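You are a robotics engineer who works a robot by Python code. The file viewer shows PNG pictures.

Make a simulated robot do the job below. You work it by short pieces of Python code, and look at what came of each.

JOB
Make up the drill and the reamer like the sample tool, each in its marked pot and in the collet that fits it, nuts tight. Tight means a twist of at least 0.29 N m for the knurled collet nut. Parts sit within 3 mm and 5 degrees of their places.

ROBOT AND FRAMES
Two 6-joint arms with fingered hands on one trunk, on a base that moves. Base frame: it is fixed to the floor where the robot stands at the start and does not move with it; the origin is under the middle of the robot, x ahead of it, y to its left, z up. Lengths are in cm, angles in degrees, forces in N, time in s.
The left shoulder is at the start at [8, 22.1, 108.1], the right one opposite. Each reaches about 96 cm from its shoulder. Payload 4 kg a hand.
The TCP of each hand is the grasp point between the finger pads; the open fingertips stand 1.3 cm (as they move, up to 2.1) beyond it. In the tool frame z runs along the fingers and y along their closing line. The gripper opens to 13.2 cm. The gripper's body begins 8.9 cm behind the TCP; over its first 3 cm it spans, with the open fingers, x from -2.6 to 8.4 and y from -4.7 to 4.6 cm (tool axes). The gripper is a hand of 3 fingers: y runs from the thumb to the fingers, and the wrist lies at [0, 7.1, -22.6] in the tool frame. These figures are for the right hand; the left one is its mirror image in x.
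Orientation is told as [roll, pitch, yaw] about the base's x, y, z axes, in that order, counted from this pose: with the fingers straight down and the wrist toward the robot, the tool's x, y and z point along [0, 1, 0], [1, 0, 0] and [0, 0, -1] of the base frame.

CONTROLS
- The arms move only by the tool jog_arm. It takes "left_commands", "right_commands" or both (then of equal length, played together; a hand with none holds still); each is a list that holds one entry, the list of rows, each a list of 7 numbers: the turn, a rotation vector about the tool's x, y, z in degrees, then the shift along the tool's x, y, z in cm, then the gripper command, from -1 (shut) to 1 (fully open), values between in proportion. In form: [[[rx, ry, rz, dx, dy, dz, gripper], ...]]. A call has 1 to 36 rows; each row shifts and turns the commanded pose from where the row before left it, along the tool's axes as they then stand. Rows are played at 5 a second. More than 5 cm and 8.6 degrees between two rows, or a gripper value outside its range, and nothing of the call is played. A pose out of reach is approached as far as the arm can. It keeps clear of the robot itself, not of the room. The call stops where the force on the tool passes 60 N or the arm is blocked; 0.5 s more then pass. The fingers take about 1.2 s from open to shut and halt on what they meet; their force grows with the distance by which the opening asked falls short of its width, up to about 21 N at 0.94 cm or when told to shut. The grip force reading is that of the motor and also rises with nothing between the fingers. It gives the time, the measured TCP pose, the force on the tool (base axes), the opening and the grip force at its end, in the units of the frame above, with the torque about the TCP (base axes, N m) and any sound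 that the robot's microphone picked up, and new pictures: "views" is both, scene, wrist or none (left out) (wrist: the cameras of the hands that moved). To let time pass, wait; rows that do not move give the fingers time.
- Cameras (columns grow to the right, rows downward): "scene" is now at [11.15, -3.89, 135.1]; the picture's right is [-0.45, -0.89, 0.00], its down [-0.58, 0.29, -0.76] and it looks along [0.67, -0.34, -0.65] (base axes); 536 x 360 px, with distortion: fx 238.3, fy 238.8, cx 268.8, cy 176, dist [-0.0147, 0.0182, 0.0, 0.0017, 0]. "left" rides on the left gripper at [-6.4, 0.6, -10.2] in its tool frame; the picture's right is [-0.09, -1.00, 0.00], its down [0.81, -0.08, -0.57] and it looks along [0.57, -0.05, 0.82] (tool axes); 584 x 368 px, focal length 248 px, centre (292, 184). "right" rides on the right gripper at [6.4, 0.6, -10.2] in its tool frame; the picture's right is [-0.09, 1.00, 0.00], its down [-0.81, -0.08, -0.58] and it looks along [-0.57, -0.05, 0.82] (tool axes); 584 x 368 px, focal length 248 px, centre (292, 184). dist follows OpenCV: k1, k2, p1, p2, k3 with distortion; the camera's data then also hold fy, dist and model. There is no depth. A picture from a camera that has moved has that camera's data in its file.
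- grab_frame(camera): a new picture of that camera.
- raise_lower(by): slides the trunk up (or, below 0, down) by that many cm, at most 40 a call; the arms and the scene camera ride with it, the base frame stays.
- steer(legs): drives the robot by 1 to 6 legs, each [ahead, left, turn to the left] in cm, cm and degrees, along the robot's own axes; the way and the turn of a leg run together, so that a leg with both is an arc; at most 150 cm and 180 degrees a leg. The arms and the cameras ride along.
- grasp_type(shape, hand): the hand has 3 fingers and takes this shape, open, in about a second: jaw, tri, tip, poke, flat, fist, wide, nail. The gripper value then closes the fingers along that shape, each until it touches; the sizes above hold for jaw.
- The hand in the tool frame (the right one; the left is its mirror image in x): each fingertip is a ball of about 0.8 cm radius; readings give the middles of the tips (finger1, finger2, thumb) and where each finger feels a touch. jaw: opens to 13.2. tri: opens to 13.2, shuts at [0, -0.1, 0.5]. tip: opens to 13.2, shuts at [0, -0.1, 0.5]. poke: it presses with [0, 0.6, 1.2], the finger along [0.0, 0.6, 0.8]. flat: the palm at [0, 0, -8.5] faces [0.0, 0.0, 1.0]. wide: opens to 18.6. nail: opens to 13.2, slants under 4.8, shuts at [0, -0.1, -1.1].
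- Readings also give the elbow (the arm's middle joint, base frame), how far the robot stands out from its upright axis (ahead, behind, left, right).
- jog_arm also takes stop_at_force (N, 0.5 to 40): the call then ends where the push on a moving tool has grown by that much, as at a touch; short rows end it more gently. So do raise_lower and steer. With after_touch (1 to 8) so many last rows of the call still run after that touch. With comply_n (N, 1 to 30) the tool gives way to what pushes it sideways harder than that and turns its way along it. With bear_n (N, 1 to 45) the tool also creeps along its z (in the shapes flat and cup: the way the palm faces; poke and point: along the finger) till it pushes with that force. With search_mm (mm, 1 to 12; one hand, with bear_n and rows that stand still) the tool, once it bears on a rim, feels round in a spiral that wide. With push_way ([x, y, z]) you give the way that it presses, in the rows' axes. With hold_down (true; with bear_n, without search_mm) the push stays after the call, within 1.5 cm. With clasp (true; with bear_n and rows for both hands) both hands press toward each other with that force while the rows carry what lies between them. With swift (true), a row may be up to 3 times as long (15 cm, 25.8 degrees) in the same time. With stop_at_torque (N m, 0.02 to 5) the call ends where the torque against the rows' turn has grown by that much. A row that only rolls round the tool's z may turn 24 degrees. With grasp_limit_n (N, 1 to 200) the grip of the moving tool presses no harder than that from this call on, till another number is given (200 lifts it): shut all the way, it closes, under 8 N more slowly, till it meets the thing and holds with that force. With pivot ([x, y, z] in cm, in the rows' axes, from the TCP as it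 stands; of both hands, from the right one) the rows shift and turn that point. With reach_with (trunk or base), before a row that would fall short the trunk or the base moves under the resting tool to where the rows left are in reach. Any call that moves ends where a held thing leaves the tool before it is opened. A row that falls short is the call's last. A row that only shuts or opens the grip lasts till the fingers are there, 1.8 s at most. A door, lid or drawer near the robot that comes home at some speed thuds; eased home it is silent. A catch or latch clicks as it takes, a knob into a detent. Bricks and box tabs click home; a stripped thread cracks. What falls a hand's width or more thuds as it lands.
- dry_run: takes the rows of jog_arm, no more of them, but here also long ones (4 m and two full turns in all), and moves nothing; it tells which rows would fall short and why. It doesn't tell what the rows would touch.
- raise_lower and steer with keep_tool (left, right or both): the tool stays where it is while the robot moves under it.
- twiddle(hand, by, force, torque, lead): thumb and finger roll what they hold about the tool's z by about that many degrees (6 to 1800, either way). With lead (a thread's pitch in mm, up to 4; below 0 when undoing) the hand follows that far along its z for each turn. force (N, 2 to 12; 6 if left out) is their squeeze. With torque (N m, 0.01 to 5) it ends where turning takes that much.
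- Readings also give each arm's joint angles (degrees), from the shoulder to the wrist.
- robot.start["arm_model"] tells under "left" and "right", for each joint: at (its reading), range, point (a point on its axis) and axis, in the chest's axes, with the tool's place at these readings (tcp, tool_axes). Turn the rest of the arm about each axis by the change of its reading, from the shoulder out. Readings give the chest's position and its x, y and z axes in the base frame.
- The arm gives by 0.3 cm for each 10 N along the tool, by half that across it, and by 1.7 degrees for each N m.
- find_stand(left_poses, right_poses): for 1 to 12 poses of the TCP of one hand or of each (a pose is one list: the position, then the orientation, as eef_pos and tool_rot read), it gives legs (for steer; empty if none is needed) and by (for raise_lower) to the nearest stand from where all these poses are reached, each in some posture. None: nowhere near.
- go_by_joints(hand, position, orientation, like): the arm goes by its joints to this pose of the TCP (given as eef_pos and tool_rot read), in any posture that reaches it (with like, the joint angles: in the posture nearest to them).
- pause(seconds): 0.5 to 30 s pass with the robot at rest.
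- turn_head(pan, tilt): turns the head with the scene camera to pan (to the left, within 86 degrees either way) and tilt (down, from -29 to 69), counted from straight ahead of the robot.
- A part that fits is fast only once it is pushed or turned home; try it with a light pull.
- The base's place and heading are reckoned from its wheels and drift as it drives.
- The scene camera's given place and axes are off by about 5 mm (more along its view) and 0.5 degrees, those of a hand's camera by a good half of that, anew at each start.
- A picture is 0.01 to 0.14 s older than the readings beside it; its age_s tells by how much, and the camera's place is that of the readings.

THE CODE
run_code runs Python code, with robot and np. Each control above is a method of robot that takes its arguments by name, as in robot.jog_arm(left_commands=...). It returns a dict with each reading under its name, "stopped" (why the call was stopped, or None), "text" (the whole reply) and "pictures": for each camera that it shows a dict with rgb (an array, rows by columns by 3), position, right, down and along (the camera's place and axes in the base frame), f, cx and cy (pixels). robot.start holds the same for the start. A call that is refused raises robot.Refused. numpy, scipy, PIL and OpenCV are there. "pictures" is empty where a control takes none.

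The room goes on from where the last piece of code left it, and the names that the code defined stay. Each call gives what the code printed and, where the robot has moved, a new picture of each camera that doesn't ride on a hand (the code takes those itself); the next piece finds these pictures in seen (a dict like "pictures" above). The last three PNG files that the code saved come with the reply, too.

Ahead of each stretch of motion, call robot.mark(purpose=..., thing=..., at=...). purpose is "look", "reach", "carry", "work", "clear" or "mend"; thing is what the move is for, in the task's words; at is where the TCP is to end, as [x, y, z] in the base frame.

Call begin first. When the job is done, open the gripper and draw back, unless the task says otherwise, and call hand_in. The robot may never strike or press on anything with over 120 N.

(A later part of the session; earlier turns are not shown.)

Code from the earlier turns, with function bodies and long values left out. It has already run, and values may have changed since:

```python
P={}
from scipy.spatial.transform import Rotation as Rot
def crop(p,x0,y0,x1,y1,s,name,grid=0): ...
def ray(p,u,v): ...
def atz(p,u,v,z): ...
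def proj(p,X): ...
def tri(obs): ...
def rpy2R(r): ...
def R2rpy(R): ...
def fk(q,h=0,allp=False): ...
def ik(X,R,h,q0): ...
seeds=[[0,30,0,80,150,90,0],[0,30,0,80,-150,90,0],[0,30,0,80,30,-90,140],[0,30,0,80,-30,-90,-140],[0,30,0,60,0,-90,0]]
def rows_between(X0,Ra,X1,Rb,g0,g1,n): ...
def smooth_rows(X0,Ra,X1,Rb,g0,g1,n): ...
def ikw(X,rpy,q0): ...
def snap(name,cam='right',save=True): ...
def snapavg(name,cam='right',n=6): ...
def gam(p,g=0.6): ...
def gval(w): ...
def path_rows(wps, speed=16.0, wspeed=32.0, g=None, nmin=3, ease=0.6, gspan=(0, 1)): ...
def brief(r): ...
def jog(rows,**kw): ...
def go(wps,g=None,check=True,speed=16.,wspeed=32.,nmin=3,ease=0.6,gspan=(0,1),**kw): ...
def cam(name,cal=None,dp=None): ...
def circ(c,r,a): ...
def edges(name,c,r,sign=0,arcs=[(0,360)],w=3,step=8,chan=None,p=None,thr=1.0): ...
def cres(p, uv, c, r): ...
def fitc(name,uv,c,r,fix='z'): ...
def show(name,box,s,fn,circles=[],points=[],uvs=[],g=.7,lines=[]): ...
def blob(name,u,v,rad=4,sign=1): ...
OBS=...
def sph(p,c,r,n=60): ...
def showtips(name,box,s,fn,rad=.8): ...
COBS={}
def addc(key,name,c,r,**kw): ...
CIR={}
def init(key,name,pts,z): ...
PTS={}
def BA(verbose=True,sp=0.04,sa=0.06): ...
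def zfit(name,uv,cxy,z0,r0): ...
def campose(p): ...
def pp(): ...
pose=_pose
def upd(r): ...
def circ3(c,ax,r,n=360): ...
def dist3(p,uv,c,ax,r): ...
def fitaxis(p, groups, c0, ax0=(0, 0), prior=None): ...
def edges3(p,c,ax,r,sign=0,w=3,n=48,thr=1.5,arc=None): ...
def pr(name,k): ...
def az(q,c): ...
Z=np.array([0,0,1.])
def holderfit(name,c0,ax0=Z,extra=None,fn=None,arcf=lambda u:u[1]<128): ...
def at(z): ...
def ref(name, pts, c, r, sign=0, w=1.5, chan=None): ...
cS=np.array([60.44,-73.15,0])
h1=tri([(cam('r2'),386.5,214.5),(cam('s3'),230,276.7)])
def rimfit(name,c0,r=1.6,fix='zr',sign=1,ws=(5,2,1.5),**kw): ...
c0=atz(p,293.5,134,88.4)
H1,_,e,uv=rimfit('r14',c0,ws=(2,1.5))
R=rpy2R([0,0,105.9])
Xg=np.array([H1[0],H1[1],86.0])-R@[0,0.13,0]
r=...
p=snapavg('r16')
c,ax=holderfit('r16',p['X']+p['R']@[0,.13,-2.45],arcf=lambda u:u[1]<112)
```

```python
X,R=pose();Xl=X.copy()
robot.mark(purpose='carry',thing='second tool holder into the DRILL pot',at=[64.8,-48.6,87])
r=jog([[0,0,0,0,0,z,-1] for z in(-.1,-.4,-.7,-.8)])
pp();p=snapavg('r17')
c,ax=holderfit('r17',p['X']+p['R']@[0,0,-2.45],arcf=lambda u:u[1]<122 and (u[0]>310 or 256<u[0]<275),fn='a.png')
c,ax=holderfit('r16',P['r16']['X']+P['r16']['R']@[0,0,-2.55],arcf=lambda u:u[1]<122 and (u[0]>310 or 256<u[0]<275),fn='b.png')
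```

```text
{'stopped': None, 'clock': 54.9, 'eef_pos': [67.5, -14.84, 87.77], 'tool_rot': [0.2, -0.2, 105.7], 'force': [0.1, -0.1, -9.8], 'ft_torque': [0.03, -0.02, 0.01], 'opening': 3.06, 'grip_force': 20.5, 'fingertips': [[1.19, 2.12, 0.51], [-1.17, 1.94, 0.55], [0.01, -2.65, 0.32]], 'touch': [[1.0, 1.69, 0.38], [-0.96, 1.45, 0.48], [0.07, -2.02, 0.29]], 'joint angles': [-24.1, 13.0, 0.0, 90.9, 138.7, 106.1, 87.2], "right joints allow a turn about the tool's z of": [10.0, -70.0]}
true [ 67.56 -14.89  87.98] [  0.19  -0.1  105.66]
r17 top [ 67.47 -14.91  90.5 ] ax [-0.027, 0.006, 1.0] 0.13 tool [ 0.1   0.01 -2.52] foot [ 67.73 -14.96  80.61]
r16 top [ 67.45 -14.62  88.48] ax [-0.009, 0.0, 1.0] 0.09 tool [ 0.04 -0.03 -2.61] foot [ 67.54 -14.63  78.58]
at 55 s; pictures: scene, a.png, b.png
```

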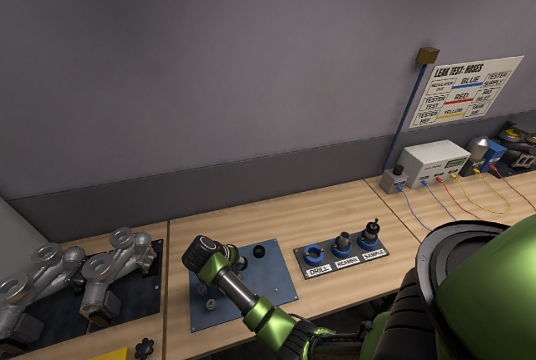

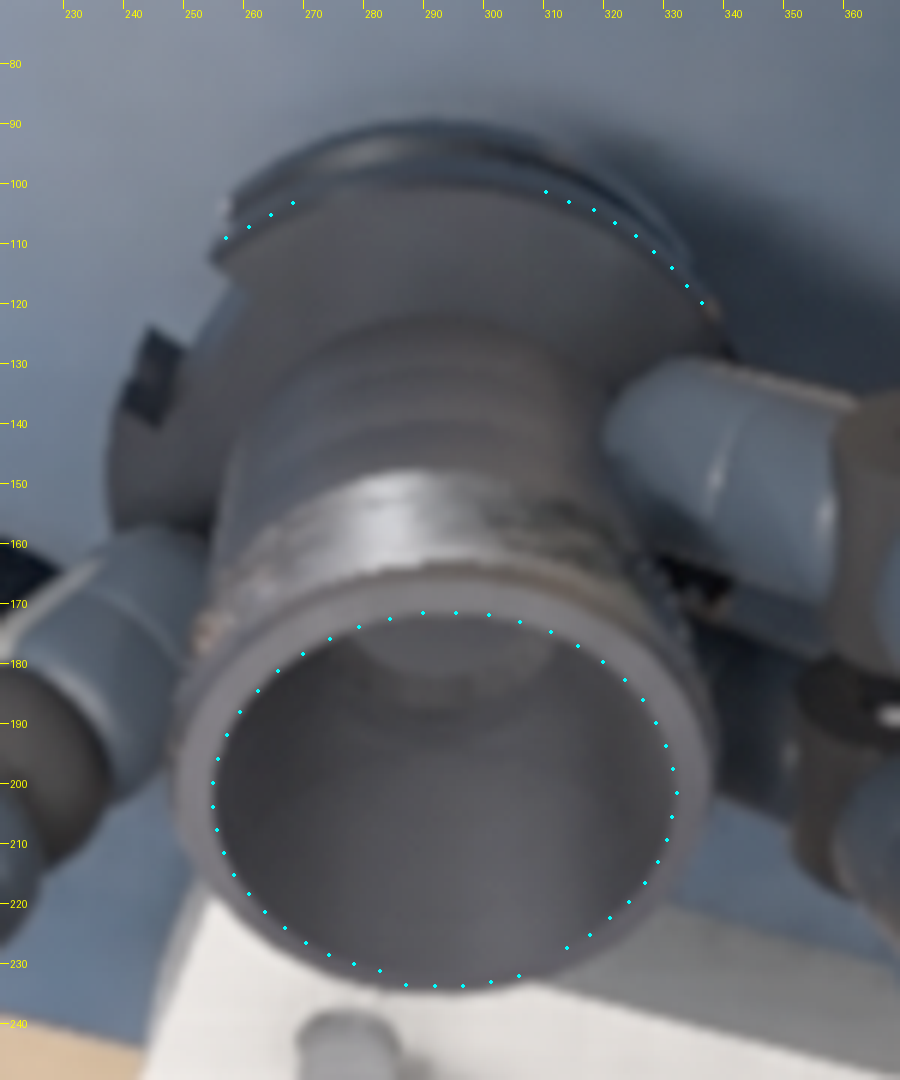

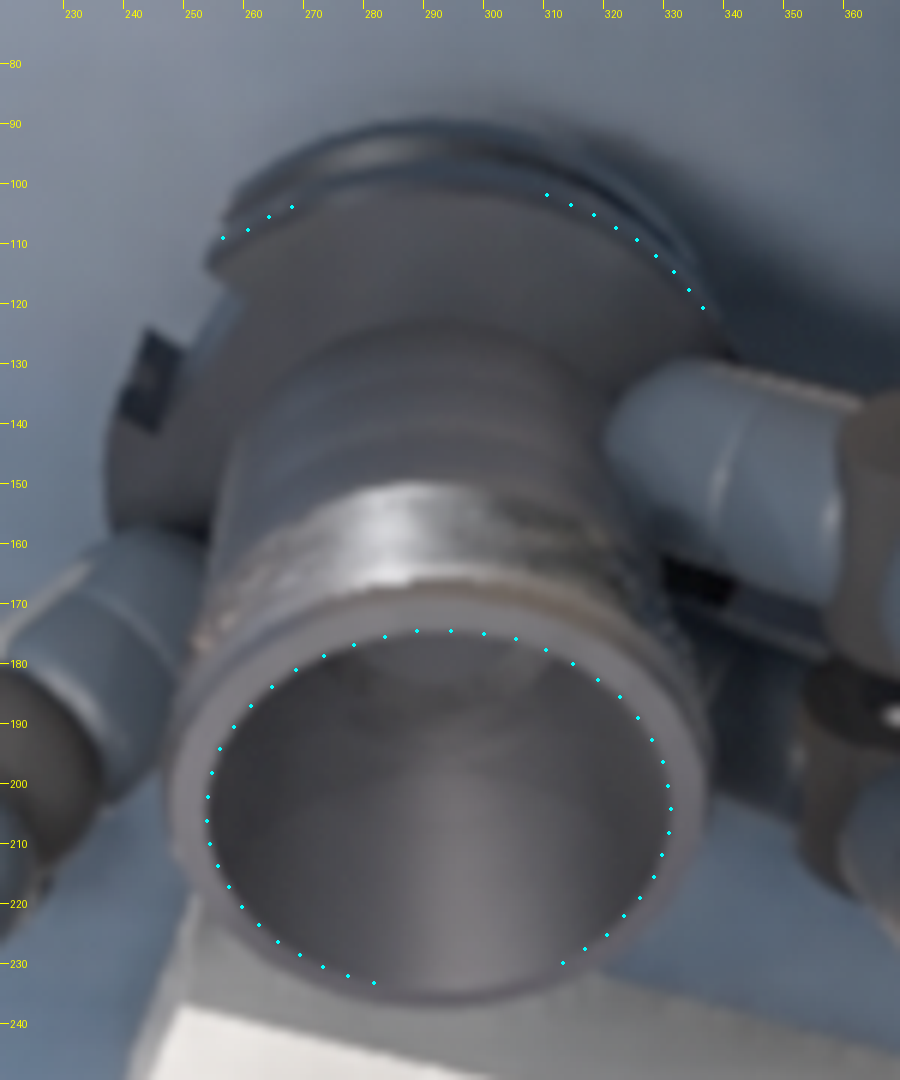

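```python
X,R=pose();HT=np.array([0.1,0.01,-2.52])
p=cam('r17');c=p['X']+p['R']@HT
print('slot',[round(az(atz(p,u,v,c[2]-4.63),c+[.1,0,0]),1) for u,v in [(254.3,112.5),(261,118),(239.5,136),(245.7,140.5)]])
Rp=rpy2R([0,0,120.3]);pot=CIR['potDin'][:3]
Xh=np.array([pot[0],pot[1],94.9])-Rp@HT
go([(X+[-.2,-3,3.8],R),(Xh+[.5,5,1.0],Rp),(Xh,Rp)],speed=15)
pp();p=snapavg('r18')
c,ax=holderfit('r18',p['X']+p['R']@HT,arcf=lambda u:u[1]<122 and (u[0]>310 or 256<u[0]<275))
show('r18',(0,0,420,260),3,'a.png',circles=[(pot,2.43)],points=[PTS['keyDL'],PTS['keyDR']])
```

```text
slot [np.float64(-131.3), np.float64(-132.7), np.float64(-101.5), np.float64(-98.6)]
{'stopped': None, 'clock': 58.6, 'eef_pos': [64.9, -48.27, 92.43], 'tool_rot': [0.0, -0.1, 120.3], 'force': [0.1, 0.1, -9.9], 'ft_torque': [0.04, 0.0, -0.03], 'opening': 3.05, 'grip_force': 21.0, 'fingertips': [[1.19, 2.12, 0.51], [-1.17, 1.94, 0.55], [0.01, -2.65, 0.32]], 'touch': [[0.98, 1.69, 0.5], [-0.94, 1.49, 0.49], [0.05, -2.05, 0.36]], 'joint angles': [21.8, 6.4, 0.0, 106.9, 156.4, 80.6, 35.0], "right joints allow a turn about the tool's z of": [60.0, -10.0]}
true [ 64.96 -48.39  92.45] [ -0.11  -0.08 120.21]
r18 top [ 64.88 -48.45  94.9 ] ax [-0.033, -0.009, 0.999] 0.12 tool [ 0.1  -0.01 -2.44] foot [ 65.2  -48.36  85.  ]
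at 59 s; pictures: scene, a.png
```

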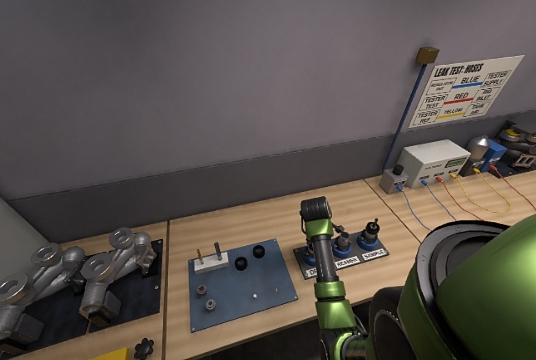

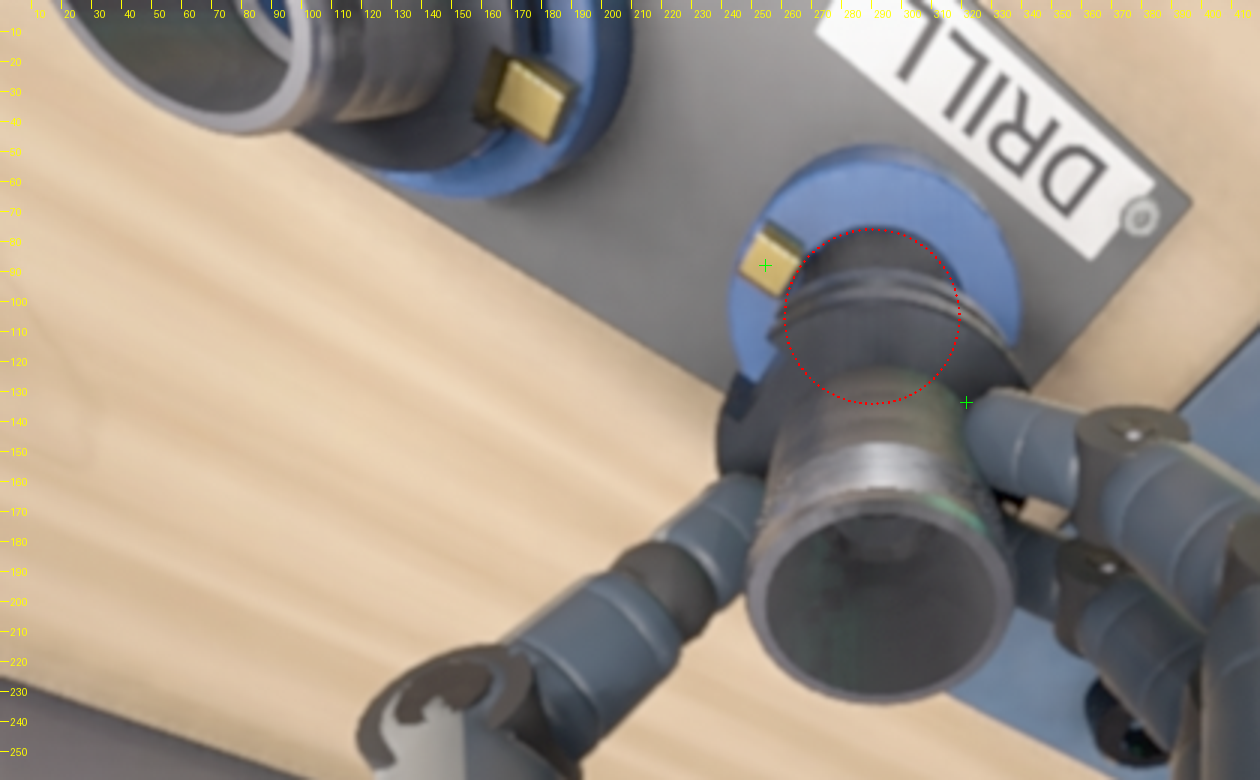

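```python
p=cam('r18');X,R=p['X'],p['R']
uvi=edges('r18',pot,2.43,sign=1,w=3,chan=[-.5,0,1],arcs=[(150,255)],step=6)
ci,ri,e=fitc('r18',uvi,pot,2.43,fix='zr');print('pot inner',ci,e)
print('slot',[round(az(atz(p,u,v,c[2]-4.63),c+[.12,0,0]),1) for u,v in [(254.3,112.5),(261,118),(239.5,136),(245.7,140.5)]])
top=c.copy();ax=np.array([-.023,-.005,1]);ax/=np.linalg.norm(ax)
Q=Rot.from_euler('z',0.5,degrees=True).as_matrix()@Rot.from_rotvec(np.cross(ax,Z)).as_matrix()
Rn=Q@R;off=Q@(X-top);potD=(ci+pot)/2+[-.04,0,0]
def at(z): return np.array([potD[0],potD[1],z])+off
r=go([(at(93.3),Rn),(at(88.5),Rn)],speed=5,stop_at_force=13,ease=.2)
pp();p=snapavg('r19');show('r19',(0,0,400,250),3,'a.png')
holderfit('r19',p['X']-off,arcf=lambda u:u[1]<122 and (u[0]>310 or 256<u[0]<275))
show('r18',(100,0,215,75),9,'b.png',g=.55)
```

```text
pot inner [ 64.81 -48.42  82.26] 0.18554915268599298
slot [np.float64(-116.9), np.float64(-118.5), np.float64(-86.5), np.float64(-83.4)]
{'stopped': "stopped in row 7 (right hand): the force on the tool changed by as much as was asked; the commanded pose now lies on the row's line, as far along as the tool got", 'clock': 62.1, 'eef_pos': [64.87, -48.28, 86.76], 'tool_rot': [1.1, -0.4, 120.8], 'force': [-2.1, -0.3, -4.3], 'ft_torque': [0.0, -0.01, 0.03], 'opening': 3.09, 'grip_force': 21.0, 'fingertips': [[1.19, 2.12, 0.51], [-1.17, 1.94, 0.55], [0.01, -2.65, 0.32]], 'touch': [[1.0, 1.77, 0.38], [-0.92, 1.43, 0.45], [0.12, -2.0, 0.22]], 'joint angles': [21.6, 5.1, 0.0, 99.0, 155.2, 72.8, 37.9], "right joints allow a turn about the tool's z of": [70.0, -10.0], 'stopped in row 7 (right hand)': "the force on the tool changed by as much as was asked; the commanded pose now lies on the row's line, as far along as the tool got"}
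true [ 64.81 -48.4   86.68] [  1.04  -0.39 120.89]
r19 top [ 64.78 -48.46  89.21] ax [-0.008, -0.001, 1.0] 0.11 tool [ 0.1  -0.01 -2.53] foot [ 64.86 -48.44  79.31]
at 62 s; pictures: scene, a.png, b.png
```

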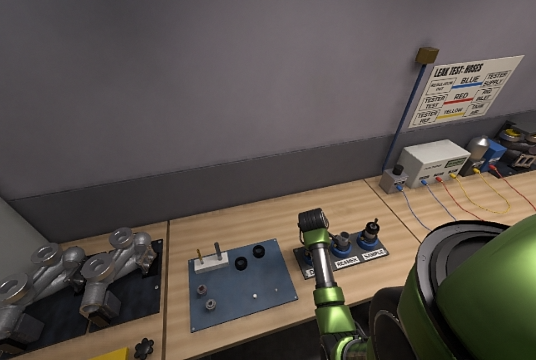

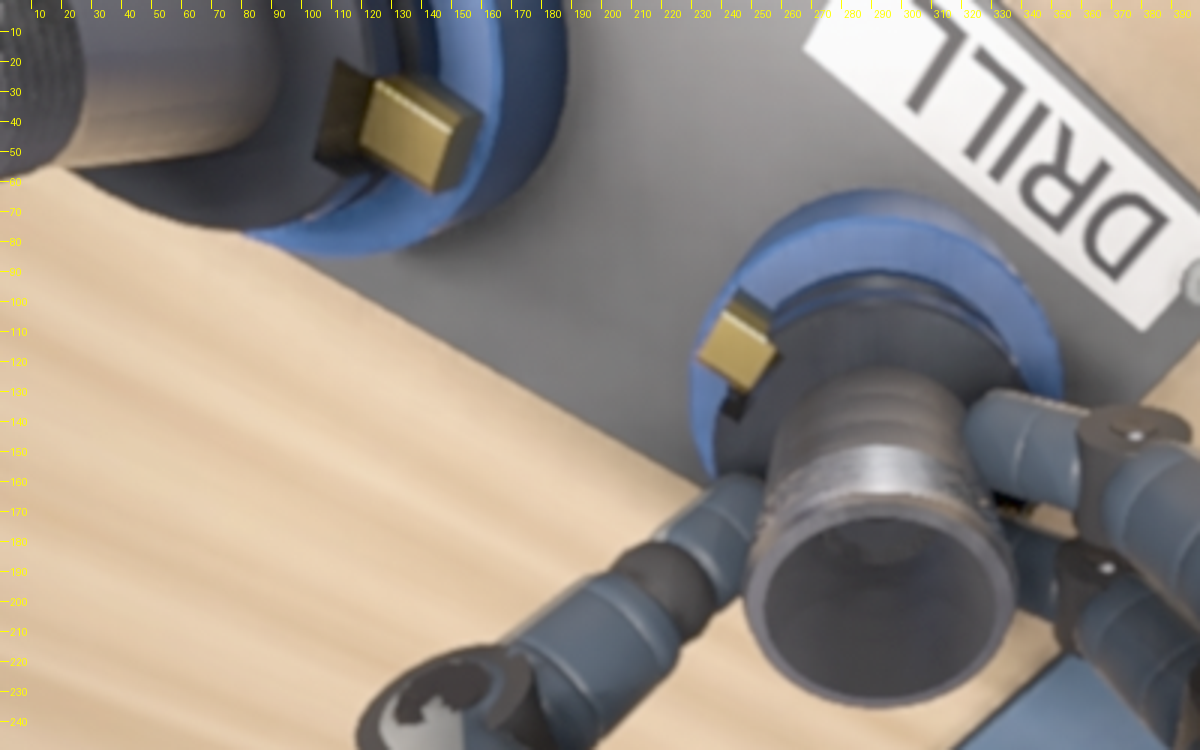

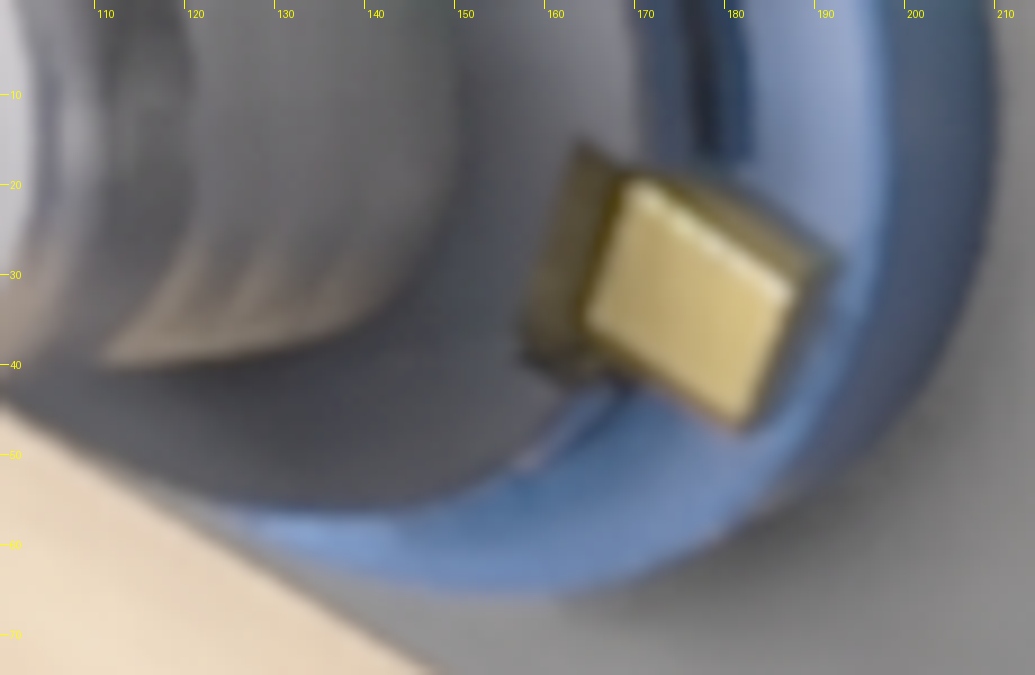

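```python
def onplane(name,u,v,X0,n):
    o,d=ray(cam(name),u,v);return o+d*((X0-o)@n)/(d@n)
n=np.array([np.cos(np.radians(79.5)),np.sin(np.radians(79.5)),0])
for nm,c,a,b in[('r12',[60.44,-73.15,84],(107.5,97),(119.3,94)),('r19',[62.62,-60.78,84],(108.5,36),(122.5,36)),('r18',[62.62,-60.78,84],(160.5,27),(166.5,28))]:
    X0=np.array(c)+2.72*n;print(nm,onplane(nm,*a,X0,n),onplane(nm,*b,X0,n))
show('r16',(390,80,480,160),10,'a.png');show('r15',(340,80,490,230),6,'b.png');show('r16',(230,235,390,368),6,'c.png')
```

```text
r12 [ 60.76 -70.44  84.82] [ 60.9  -70.47  83.77]
r19 [ 62.89 -58.06  84.76] [ 62.97 -58.08  83.63]
r18 [ 62.93 -58.07  85.03] [ 63.05 -58.09  84.02]
at 62 s; pictures: a.png, b.png, c.png
```

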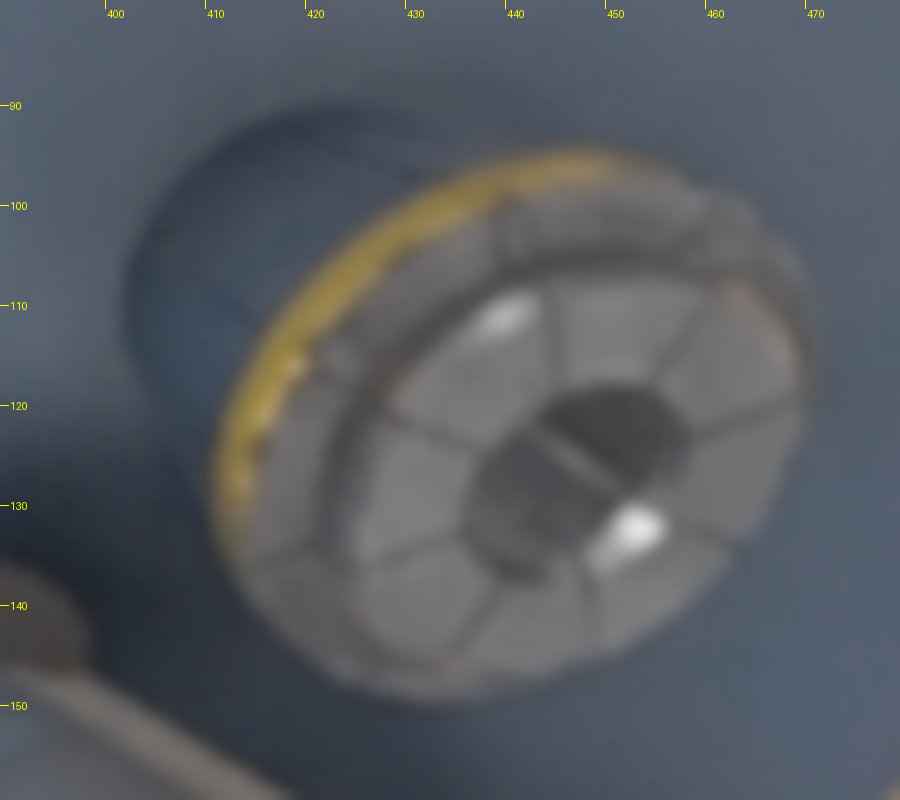

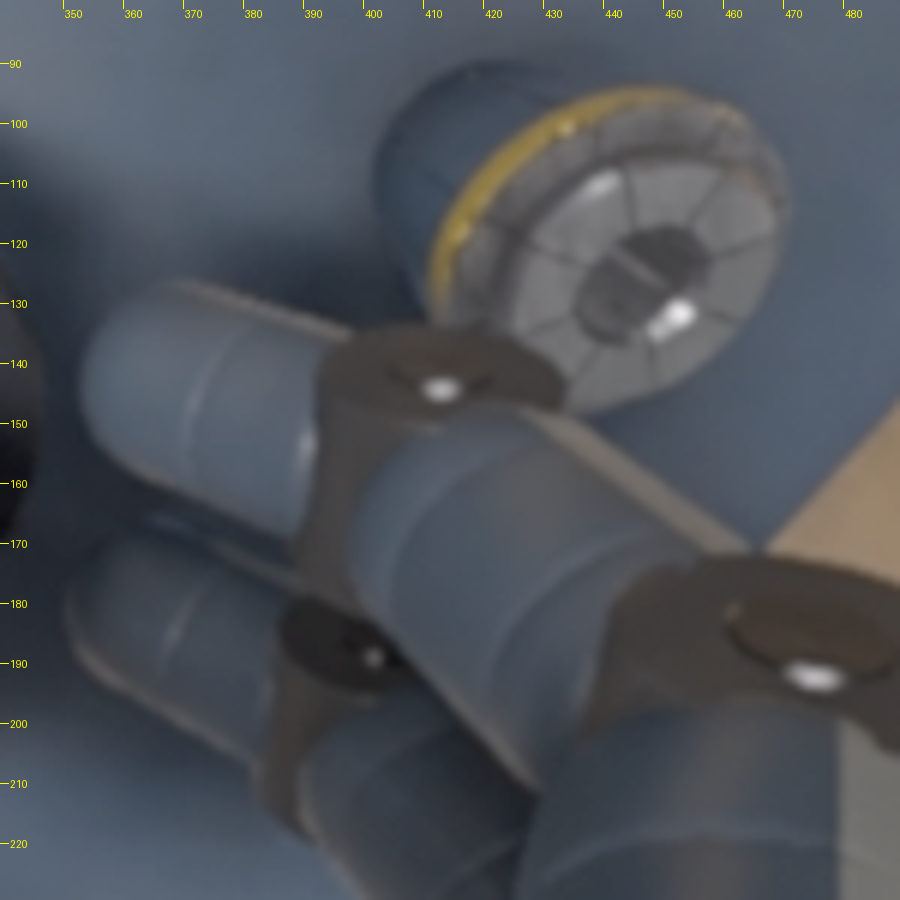

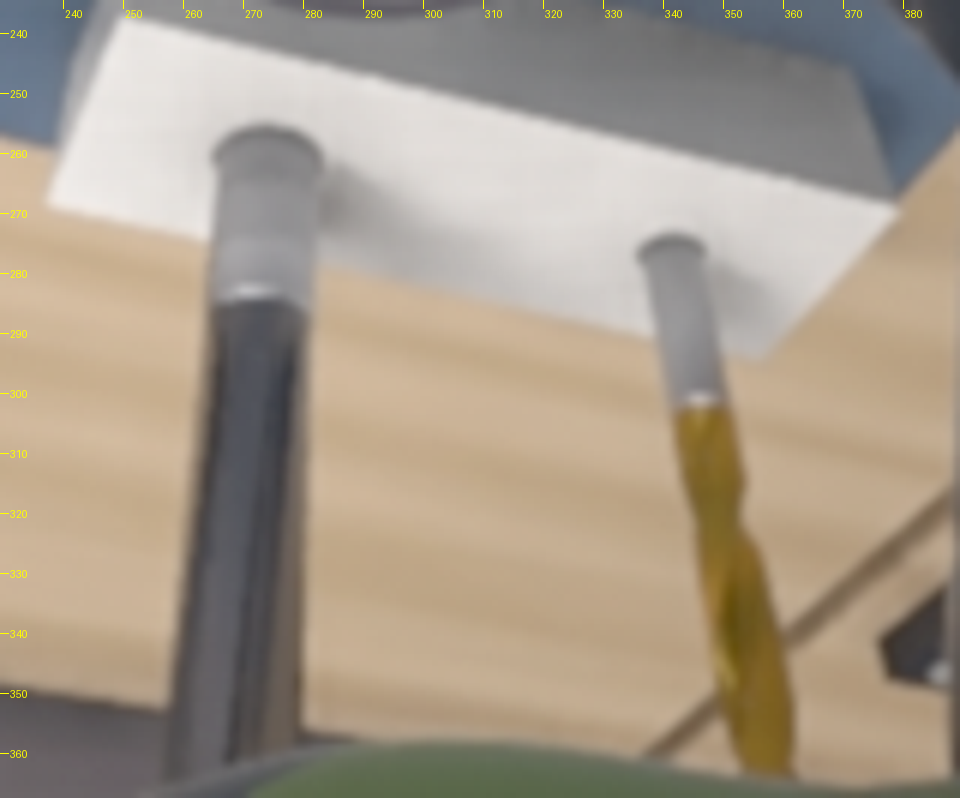

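```python
OBS['matFL']={'r14':blob('r14',487.5,57,7),'r16':blob('r16',544,77,9),'r5':(567.7,225.3),'s3':(193,328.3)}
OBS['matBR'].update(r14=blob('r14',66,164.5,6))
OBS['blk'].update(r14=(258.3,189),r16=(249.3,237));OBS['blk2']={'r14':(365,220),'r16':(379.7,269.5),'r2':(367,258),'r6':(574,192.5)}
OBS['rbase']={'r14':(277.7,211.7),'r16':(274,261.3),'r2':(315.7,237.3),'r5':(353.5,287)}
OBS['dbase']={'r14':(333.3,227.5),'r16':(341.3,277),'r2':(345.3,257.5),'r5':(388.5,310),'r6':(535.5,207)}
OBS['rtop']={'r14':(272.3,299),'r2':(322.7,301),'s3':(215.8,243.5)}
OBS['dtop']={'r14':(346.5,301),'r2':(357.5,312.5),'s3':(197.5,249.5)}
OBS['cY']={'r14':(407.7,92.7),'r16':(447.3,128),'r5':(529.3,243),'s3':(210,302.3)}
OBS['cR']={'r2':(406,231.5),'s3':(201,287.7)}
SAMEZ=[['scrBL','scrFL','scrFR'],['potDin','potRin'],['matBR','matFR','matFL'],['keyDL','keyDR','keyRL','keyRR','keySL'],['h2in','h2b'],['blk','blk2','rbase','dbase'],['cY','cR']]
for k in('Sfl','Rfl'): COBS.pop(k,None)
BA(sp=0.08,sa=0.1)
cY=PTS['cY']
for nm,pts in dict(bore=[(435.7,130),(440,122),(450,117.7),(458.3,122.5),(455,132),(443,138)],face=[(424.7,133),(429,119),(444,108.5),(461,107.5),(470,118),(463,135),(449,144.5),(433,146.5)],
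    shoulder=[(414,137),(420,116),(439,99.5),(460,98),(470.5,111),(423,147.5)],ring=[(410.3,128),(417,111),(432,98),(447,94.3)],foot=[(401.7,110),(407,97),(421,90)]).items():
    print(nm,zfit('r16',pts,cY,82,1.2) if nm!='bore' else fitc('r16',pts,cY,.5))
def width(name,a,b,X):
    p=cam(name);o,d1=ray(p,*a);o,d2=ray(p,*b);h=lambda d:d[:2]/np.linalg.norm(d[:2]);L=np.linalg.norm((X-o)[:2])
    return 2*L*np.sin(np.arccos(h(d1)@h(d2))/2)
print('reamer',width('r16',(265,272),(282,272),PTS['rbase']),width('r14',(270.3,220),(284.3,220),PTS['rbase']),'drill',width('r16',(338.3,290),(348.2,290),PTS['dbase']),width('r14',(331,236),(338.8,236),PTS['dbase']))
def zon(name,u,v,X,r=0):
    o,d=ray(cam(name),u,v);t=(np.linalg.norm((X-o)[:2])-r)/np.linalg.norm(d[:2]);return (o+t*d)[2]
print('shank tops',zon('r16',273,284,PTS['rbase'],.7),zon('r16',346,302,PTS['dbase'],.4),'block foot',zon('r14',260.5,174,PTS['blk']))
```

```text
big matBR r14 [-0.05 -2.07]
  big keyDL r1 [-0.1   1.05]
  big keyRR r1 [1.27 0.61]
  big dbase r5 [-0.17 -1.12]
  big cY r5 [-0.33  1.86]
cal [-0.15 -0.12 -0.4   0.03 -0.03  0.65] +- [0.13 0.17 0.26 0.15 0.11 0.13] scene [ 0.09  0.15  0.65 -0.18  0.02 -0.09] cost 71.9
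scrBL [ 70.56 -44.31  79.04]
matBR [ 79.48 -38.74  78.65]
peg1 [ 61.34 -21.07  79.83]
peg2 [ 59.9  -28.85  79.65]
blk [ 77.03 -16.87  81.5 ]
matFR [ 54.71 -34.14  78.65]
scrFL [ 59.73 -42.17  79.04]
keyDL [ 65.47 -45.47  83.6 ]
keyDR [ 64.29 -51.8   83.6 ]
keyRL [ 63.17 -57.64  83.61]
keyRR [ 61.96 -64.07  83.61]
scrFR [ 53.19 -77.29  79.04]
rbase [ 79.84 -14.37  81.54]
dbase [81.18 -7.43 81.56]
keySL [ 60.91 -70.03  83.61]
matFL [61.44  1.47 78.66]
blk2 [79.39 -4.17 81.51]
rtop [ 79.96 -14.36  91.79]
dtop [81.08 -7.61 90.76]
cY [64.72 -6.03 82.56]
cR [71.09 -4.57 82.57]
h2in [ 63.38 -28.82  88.48   1.61]
potDin [ 64.89 -48.61  82.33   2.43]
potRin [ 62.59 -60.93  82.33   2.45]
h2b [ 69.9  -34.48  88.47   1.6 ]
Scol [ 60.28 -73.13  90.3    1.23]
hR [ 62.59 -60.88  89.13   1.62]
bore (array([64.75, -6.04, 82.56]), np.float64(0.6351477466161938), 0.10320914948637536)
face [82.51  1.27]
shoulder [82.    1.65]
ring [81.46  1.64]
foot [78.38  1.1 ]
reamer 1.509794246834522 1.528487215858759 drill 0.9120109178389896 0.8763118813816084
shank tops 84.33200219833031 84.29246817281518 block foot 78.4994019699926
at 62 s; pictures: none, as the robot has not moved
```

```python
for X,y in [([71.1,-4.6,89],122),([71.1,-4.6,82],122),([64.7,-6,89],122),([64.7,-6,94],122),([71.1,-4.6,94],122)]:
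    q,e=ikw(X,[0,0,y],seeds[0]);print(X,y,q.round(),round(e,2))
X,R=pose()
robot.mark(purpose='clear',thing='tool holder in the DRILL pot',at=(X+[0,0,7]).tolist())
jog([[0,0,0,0,0,0,gval(6.5)]])
snapavg('r20')
cR=PTS['cR'];Rc=rpy2R([0,0,122]);X,R=pose()
robot.mark(purpose='reach',thing='red collet for the reamer',at=[cR[0],cR[1],82.1])
go([(X+[0,0,5.5],R),(X+[.8,7,7.5],Rc),([70.3,-9,91],Rc),([cR[0],cR[1],87.5],Rc)],speed=18,g=gval(6))
pp();p=snapavg('r21');show('r21',(0,0,584,368),2,'a.png',circles=[(cR,1.27),(cY,1.27)])
```

```text
[71.1, -4.6, 89] 122 [-33.  23.   0.  77. 139.  99.  84.] 0.0
[71.1, -4.6, 82] 122 [-33.  24.   0.  65. 140.  90.  91.] 0.0
[64.7, -6, 89] 122 [-36.  14.   0.  91. 139. 104.  83.] 0.0
[64.7, -6, 94] 122 [-36.  15.   0.  98. 137. 110.  77.] 0.0
[71.1, -4.6, 94] 122 [-33.  24.   0.  84. 138. 105.  78.] 0.0
{'stopped': None, 'clock': 65.0, 'eef_pos': [64.83, -48.31, 86.75], 'tool_rot': [1.1, -0.3, 120.9], 'force': [0.4, 0.1, 0.1], 'mean force': [-0.15, 0.0, -1.3], 'ft_torque': [-0.02, 0.01, 0.04], 'opening': 6.47, 'grip_force': 0.1, 'fingertips': [[1.16, 3.96, 0.54], [-1.2, 4.03, 0.49], [0.07, -4.18, 0.48]], 'joint angles': [21.7, 5.1, 0.0, 98.9, 155.2, 72.7, 37.9], "right joints allow a turn about the tool's z of": [70.0, -10.0]}
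{'stopped': None, 'clock': 69.2, 'eef_pos': [71.42, -4.45, 87.19], 'tool_rot': [0.4, 0.0, 121.9], 'force': [0.3, 0.0, -0.2], 'ft_torque': [0.0, -0.03, -0.02], 'opening': 6.07, 'grip_force': 0.0, 'fingertips': [[1.2, 3.82, 0.45], [-1.17, 3.89, 0.55], [0.02, -3.94, 0.47]], 'joint angles': [-32.7, 23.2, 0.0, 74.7, 139.7, 96.8, 85.4], "right joints allow a turn about the tool's z of": [30.0, -60.0]}
true [71.3  -4.49 87.07] [  0.23  -0.03 121.85]
at 69 s; pictures: scene, a.png
```

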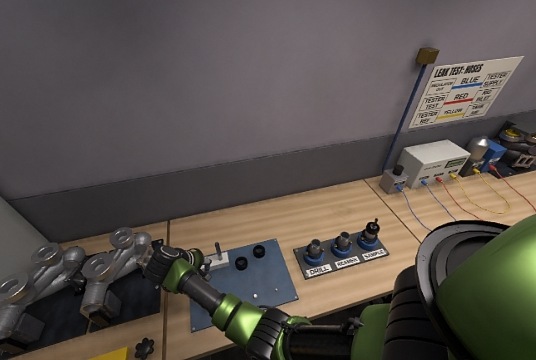

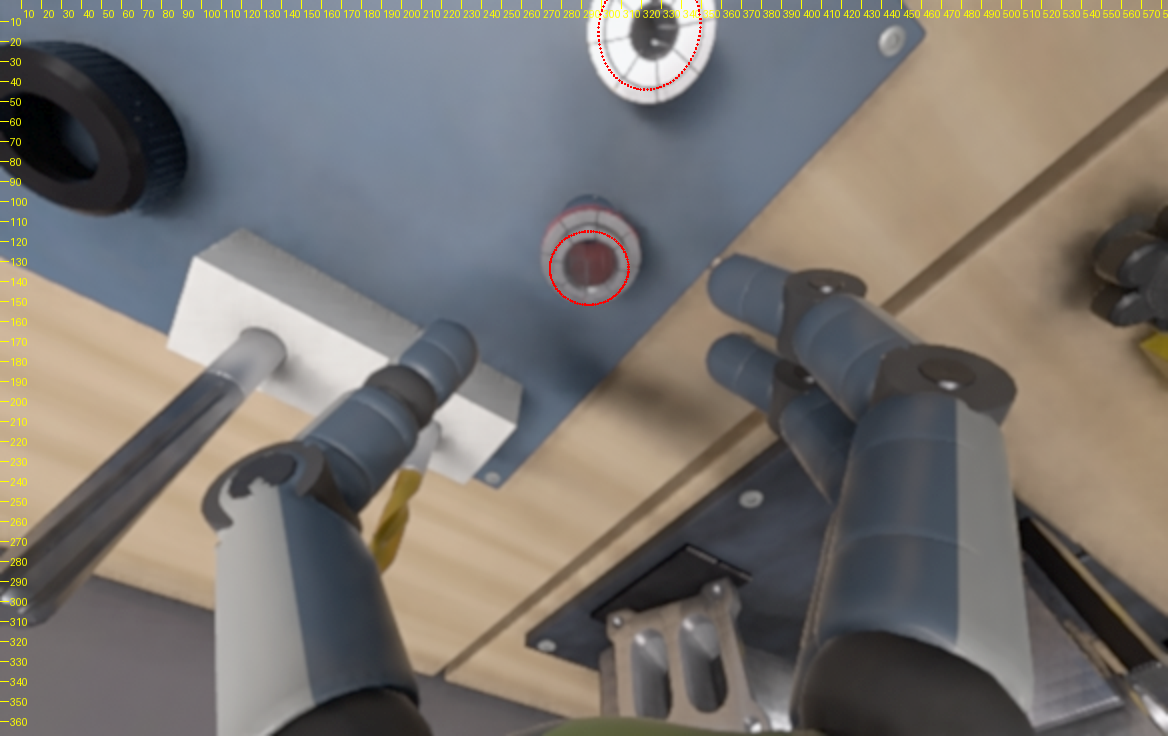

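```python
p=cam('r21');c0=atz(p,295.3,131.3,82.56)
c,rr,e,uv=rimfit('r21',c0,.85,fix='z',ws=(2.5,1.5),chan=[0,.5,.5]);print('red bore',c,2*rr,e)
c2,rr2,e,uv2=rimfit('r21',atz(p,327,15.5,82.56),.62,fix='z',ws=(2.5,1.5));print('yellow bore',c2,2*rr2,e)
CRd=c.copy();CYl=c2.copy()
show('r21',(255,85,335,165),10,'a.png',uvs=uv,circles=[(c-[0,0,.56],1.65)])
```

```text
red bore [70.93 -4.62 82.56] 1.7710232746572228 0.4543326034269829
yellow bore [64.67 -5.92 82.56] 1.2280056049189714 0.11433986444032547
at 69 s; pictures: a.png
```

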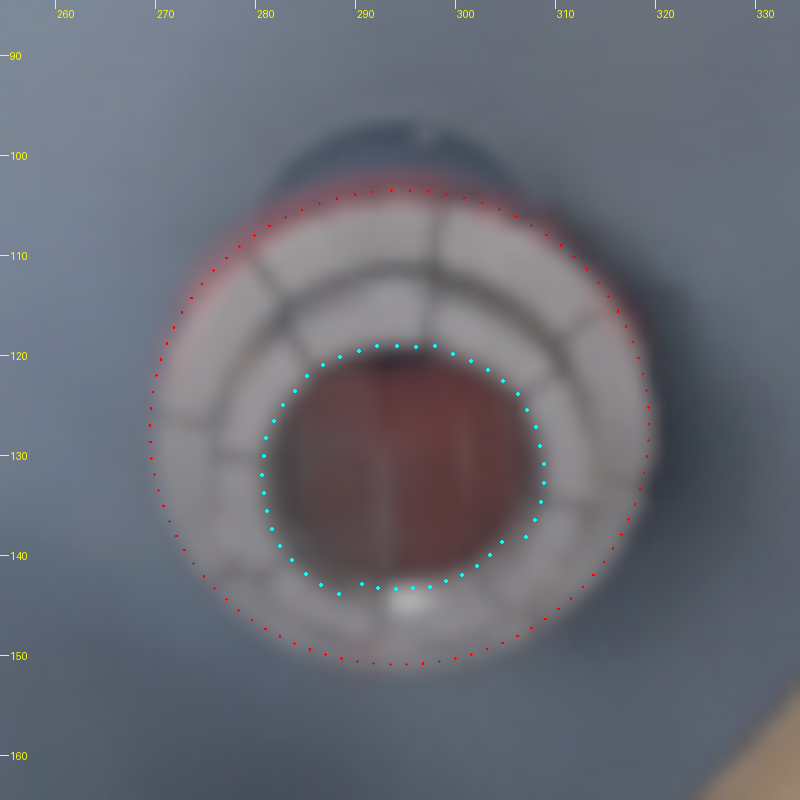

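```python
R=rpy2R([0,0,122]);Xg=np.array([CRd[0]+.03,CRd[1]+.02,82.05])-R@[0,0.13,0]
r=go([(Xg,R)],g=gval(5),speed=8,stop_at_force=4)
if not r['stopped']:
    r=jog([[0,0,0,0,0,0,-1]],grasp_limit_n=12)
pp();p=snapavg('r22');show('r22',(200,110,390,250),6,'a.png',circles=[(CRd,.88),(CRd-[0,0,.56],1.65)])
```

```text
{'stopped': None, 'clock': 72.1, 'eef_pos': [70.81, -4.71, 82.22], 'tool_rot': [0.0, 0.1, 122.2], 'force': [-0.1, -0.3, -0.1], 'ft_torque': [0.01, -0.01, 0.05], 'opening': 4.98, 'grip_force': 0.0, 'fingertips': [[1.27, 3.3, 0.51], [-1.27, 3.29, 0.57], [0.03, -3.42, 0.31]], 'joint angles': [-32.8, 22.4, 0.0, 67.5, 139.9, 90.3, 90.6], "right joints allow a turn about the tool's z of": [60.0, -60.0]}
{'stopped': None, 'clock': 74.1, 'eef_pos': [70.79, -4.69, 82.2], 'tool_rot': [0.1, 0.1, 122.2], 'force': [0.1, 0.6, 0.1], 'mean force': [0.11, -0.18, 0.08], 'ft_torque': [0.01, 0.0, -0.01], 'opening': 2.35, 'grip_force': 12.0, 'fingertips': [[1.22, 1.99, 0.48], [-1.14, 2.04, 0.58], [-0.06, -1.99, 0.31]], 'touch': [[0.87, 1.53, 0.48], [-0.91, 1.46, 0.5], [0.03, -1.31, 0.31]], 'joint angles': [-32.8, 22.5, 0.0, 67.4, 139.9, 90.4, 90.6], "right joints allow a turn about the tool's z of": [60.0, -60.0]}
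true [70.87 -4.64 82.19] [  0.01   0.05 122.22]
at 74 s; pictures: scene, a.png
```

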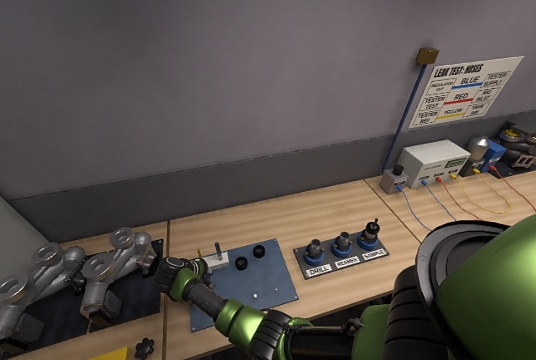

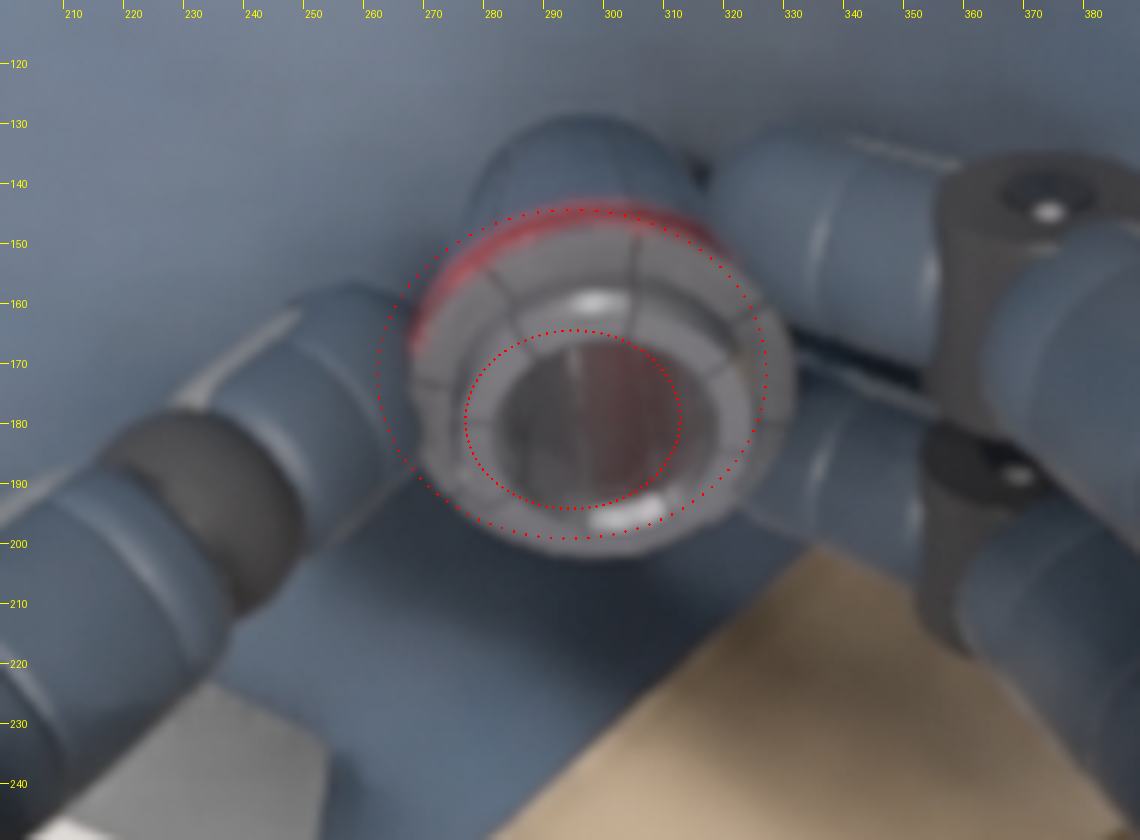

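```python
X,R=pose();hR=np.array([62.55,-60.82,89.25]);Rp=rpy2R([0,0,104]);CT=np.array([0,.35,-.4])
Xh=hR+[0,0,5.4]-Rp@CT
robot.mark(purpose='carry',thing='red collet into the reamer holder',at=(Xh-[0,0,3.8]).tolist())
go([(X+[0,-.3,4],R),(X+[-1.5,-12,11],R),([64,-50,96],rpy2R([0,0,107])),(Xh,Rp)],speed=20)
pp();p=snapavg('r23');show('r23',(220,70,380,220),7,'a.png',circles=[(hR,1.6)])
```

```text
{'stopped': None, 'clock': 78.9, 'eef_pos': [62.54, -61.06, 94.44], 'tool_rot': [0.0, 0.2, 104.0], 'force': [0.5, 0.4, -2.5], 'ft_torque': [-0.01, 0.0, 0.0], 'opening': 2.52, 'grip_force': 12.4, 'fingertips': [[1.21, 1.93, 0.54], [-1.21, 1.81, 0.48], [0.01, -2.05, 0.3]], 'touch': [[0.89, 1.38, 0.39], [-0.87, 1.45, 0.43], [0.03, -1.28, 0.27]], 'joint angles': [36.0, 15.1, 0.0, 98.8, 155.2, 81.8, 36.6], "right joints allow a turn about the tool's z of": [60.0, -10.0]}
true [ 62.6  -61.19  94.39] [ -0.2    0.2  104.05]
at 79 s; pictures: scene, a.png
```

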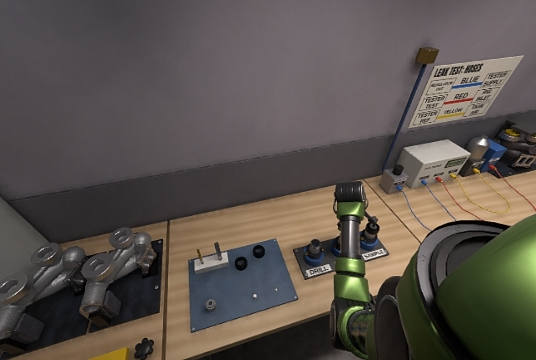

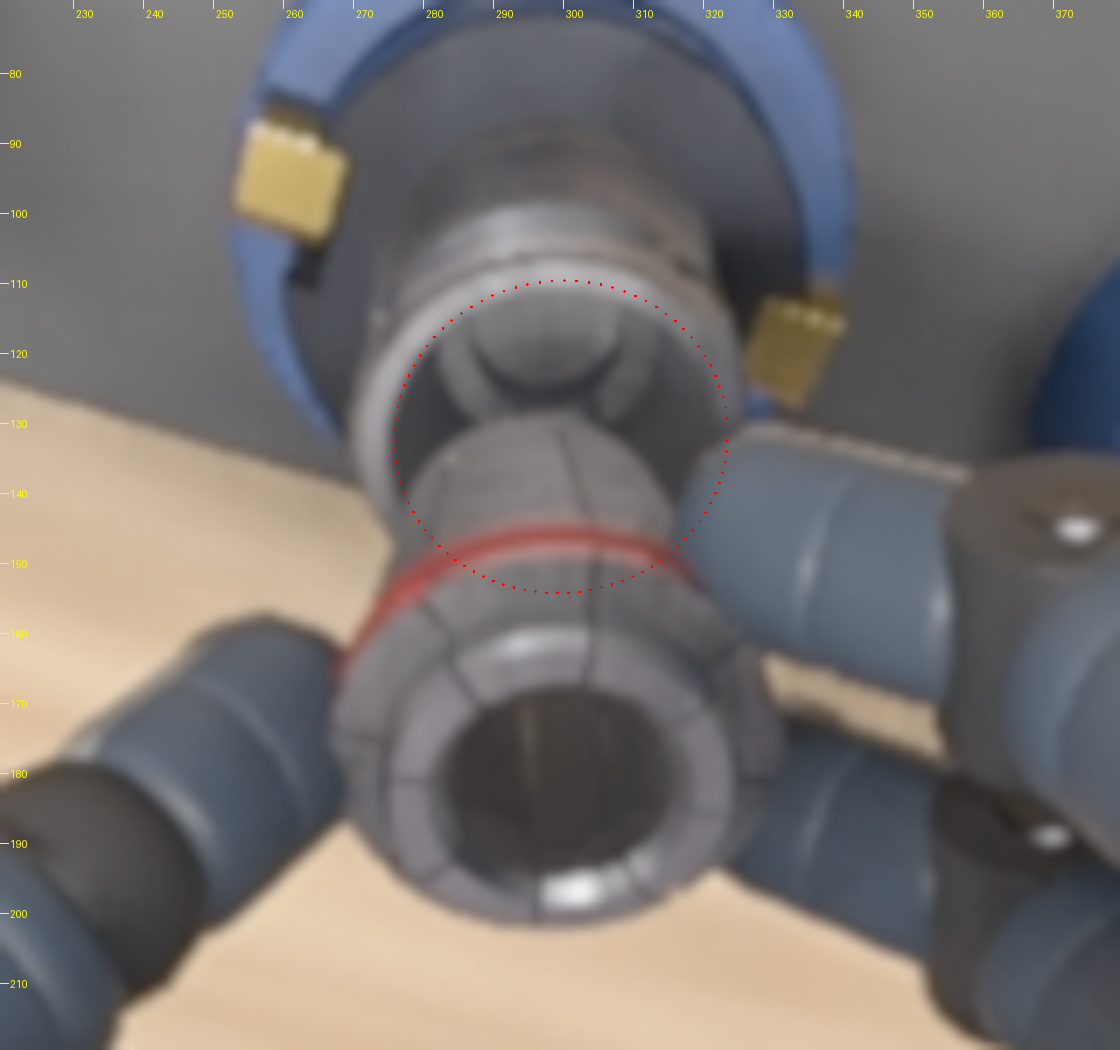

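```python
p=cam('r23');X,R=p['X'],p['R']
sh=[(266.5,174),(270,188),(281,198),(297,202),(314,198),(326,189),(331.5,175),(328,164)]
face=[(275,181),(279,169),(288,161.3),(300,159),(313,163),(321,171),(324.5,182)]
foot=[(281,134.5),(288,130),(297,128.3),(306,130.3),(313,136)]
# reference: the yellow collet standing upright in r16
for nm,gs,c0 in [('r16',[([(414,137),(420,116),(439,99.5),(460,98),(470.5,111),(423,147.5)],.56,1.65),([(424.7,133),(429,119),(444,108.5),(461,107.5),(470,118),(463,135),(449,144.5),(433,146.5)],0,1.25),([(401.7,110),(407,97),(421,90)],4,1.15)],cY),
   ('r23',[(sh,.56,1.65),(face,0,1.25),(foot,4,1.15)],X+R@CT)]:
    c,ax,e=fitaxis(cam(nm),gs,c0);print(nm,c,ax.round(3).tolist(),e,'foot',c-4*ax)
print('tool',R.T@(c-X))
uv=edges('r23',hR+[0,-.2,0],1.6,sign=1,w=3,arcs=[(100,290)]);h,_,e=fitc('r23',uv,hR,1.6,fix='zr');print('holder',h,e)
show('r23',(240,90,360,215),7,'a.png',circles=[(h,1.6)],uvs=np.vstack([proj(p,circ3(c-d*ax,ax,r_,50)) for d,r_ in[(0,1.25),(.56,1.65),(4,1.15)]]))
```

```text
r16 [64.74 -6.09 82.6 ] [0.002, -0.001, 1.0] 0.33525315278248147 foot [64.73 -6.09 78.6 ]
r23 [ 62.65 -60.99  94.94] [-0.005, 0.013, 1.0] 0.35366358932829983 foot [ 62.68 -61.04  90.94]
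tool [-0.11  0.18 -0.55]
holder [ 62.62 -60.87  89.25] 0.0667275850106624
at 79 s; pictures: a.png
```

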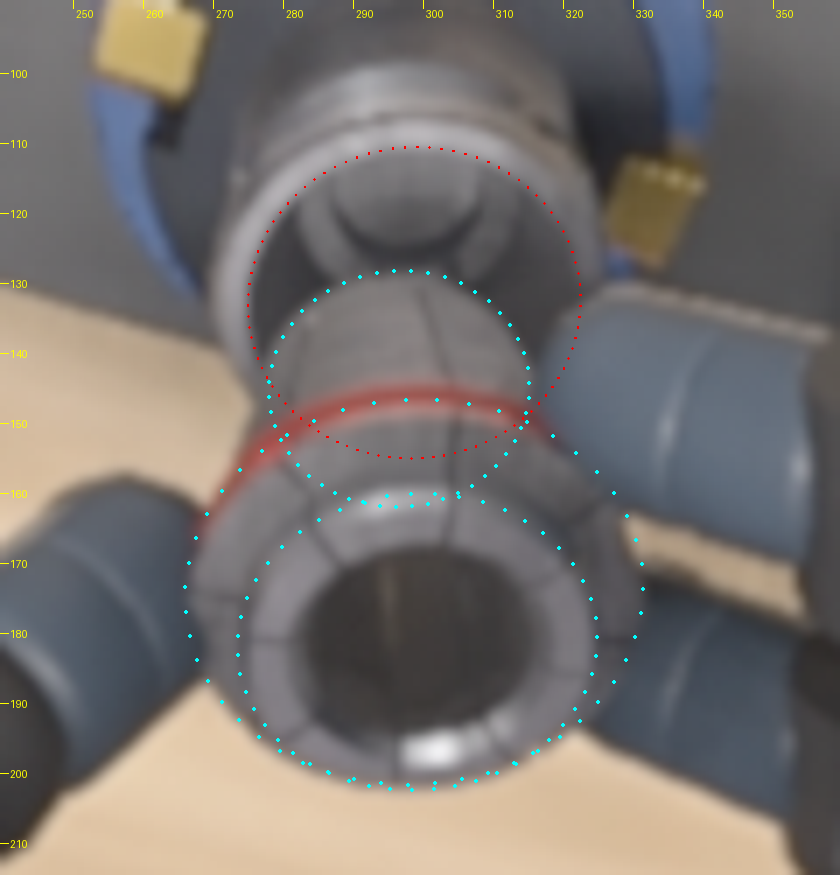

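```python
d=np.r_[h[:2]-(c-2*ax)[:2],0]
r=go([(X+d+[0,0,-1.5],R),(X+d+[0,0,-4.8],R)],speed=4,stop_at_force=3,ease=.2)
X2,R2=pp();print('face z',(X2+R2@(R.T@(c-X)))[2]);p=snapavg('r24');show('r24',(220,90,380,230),7,'a.png')
```

```text
{'stopped': "stopped in row 7 (right hand): the force on the tool changed by as much as was asked; the commanded pose now lies on the row's line, as far along as the tool got", 'clock': 81.3, 'eef_pos': [62.48, -61.14, 90.8], 'tool_rot': [0.0, 0.1, 104.0], 'force': [0.3, -0.8, -0.6], 'ft_torque': [-0.01, -0.02, -0.02], 'opening': 2.58, 'grip_force': 11.8, 'fingertips': [[1.18, 2.02, 0.36], [-1.25, 1.9, 0.41], [0.01, -2.05, 0.3]], 'touch': [[0.93, 1.34, 0.31], [-0.92, 1.53, 0.54], [-0.03, -1.43, 0.27]], 'joint angles': [36.0, 13.7, 0.0, 94.7, 154.8, 76.8, 39.0], "right joints allow a turn about the tool's z of": [70.0, -10.0], 'stopped in row 7 (right hand)': "the force on the tool changed by as much as was asked; the commanded pose now lies on the row's line, as far along as the tool got"}
true [ 62.65 -61.05  90.82] [ -0.26   0.13 103.98]
face z 91.36930431152419
at 81 s; pictures: scene, a.png
```

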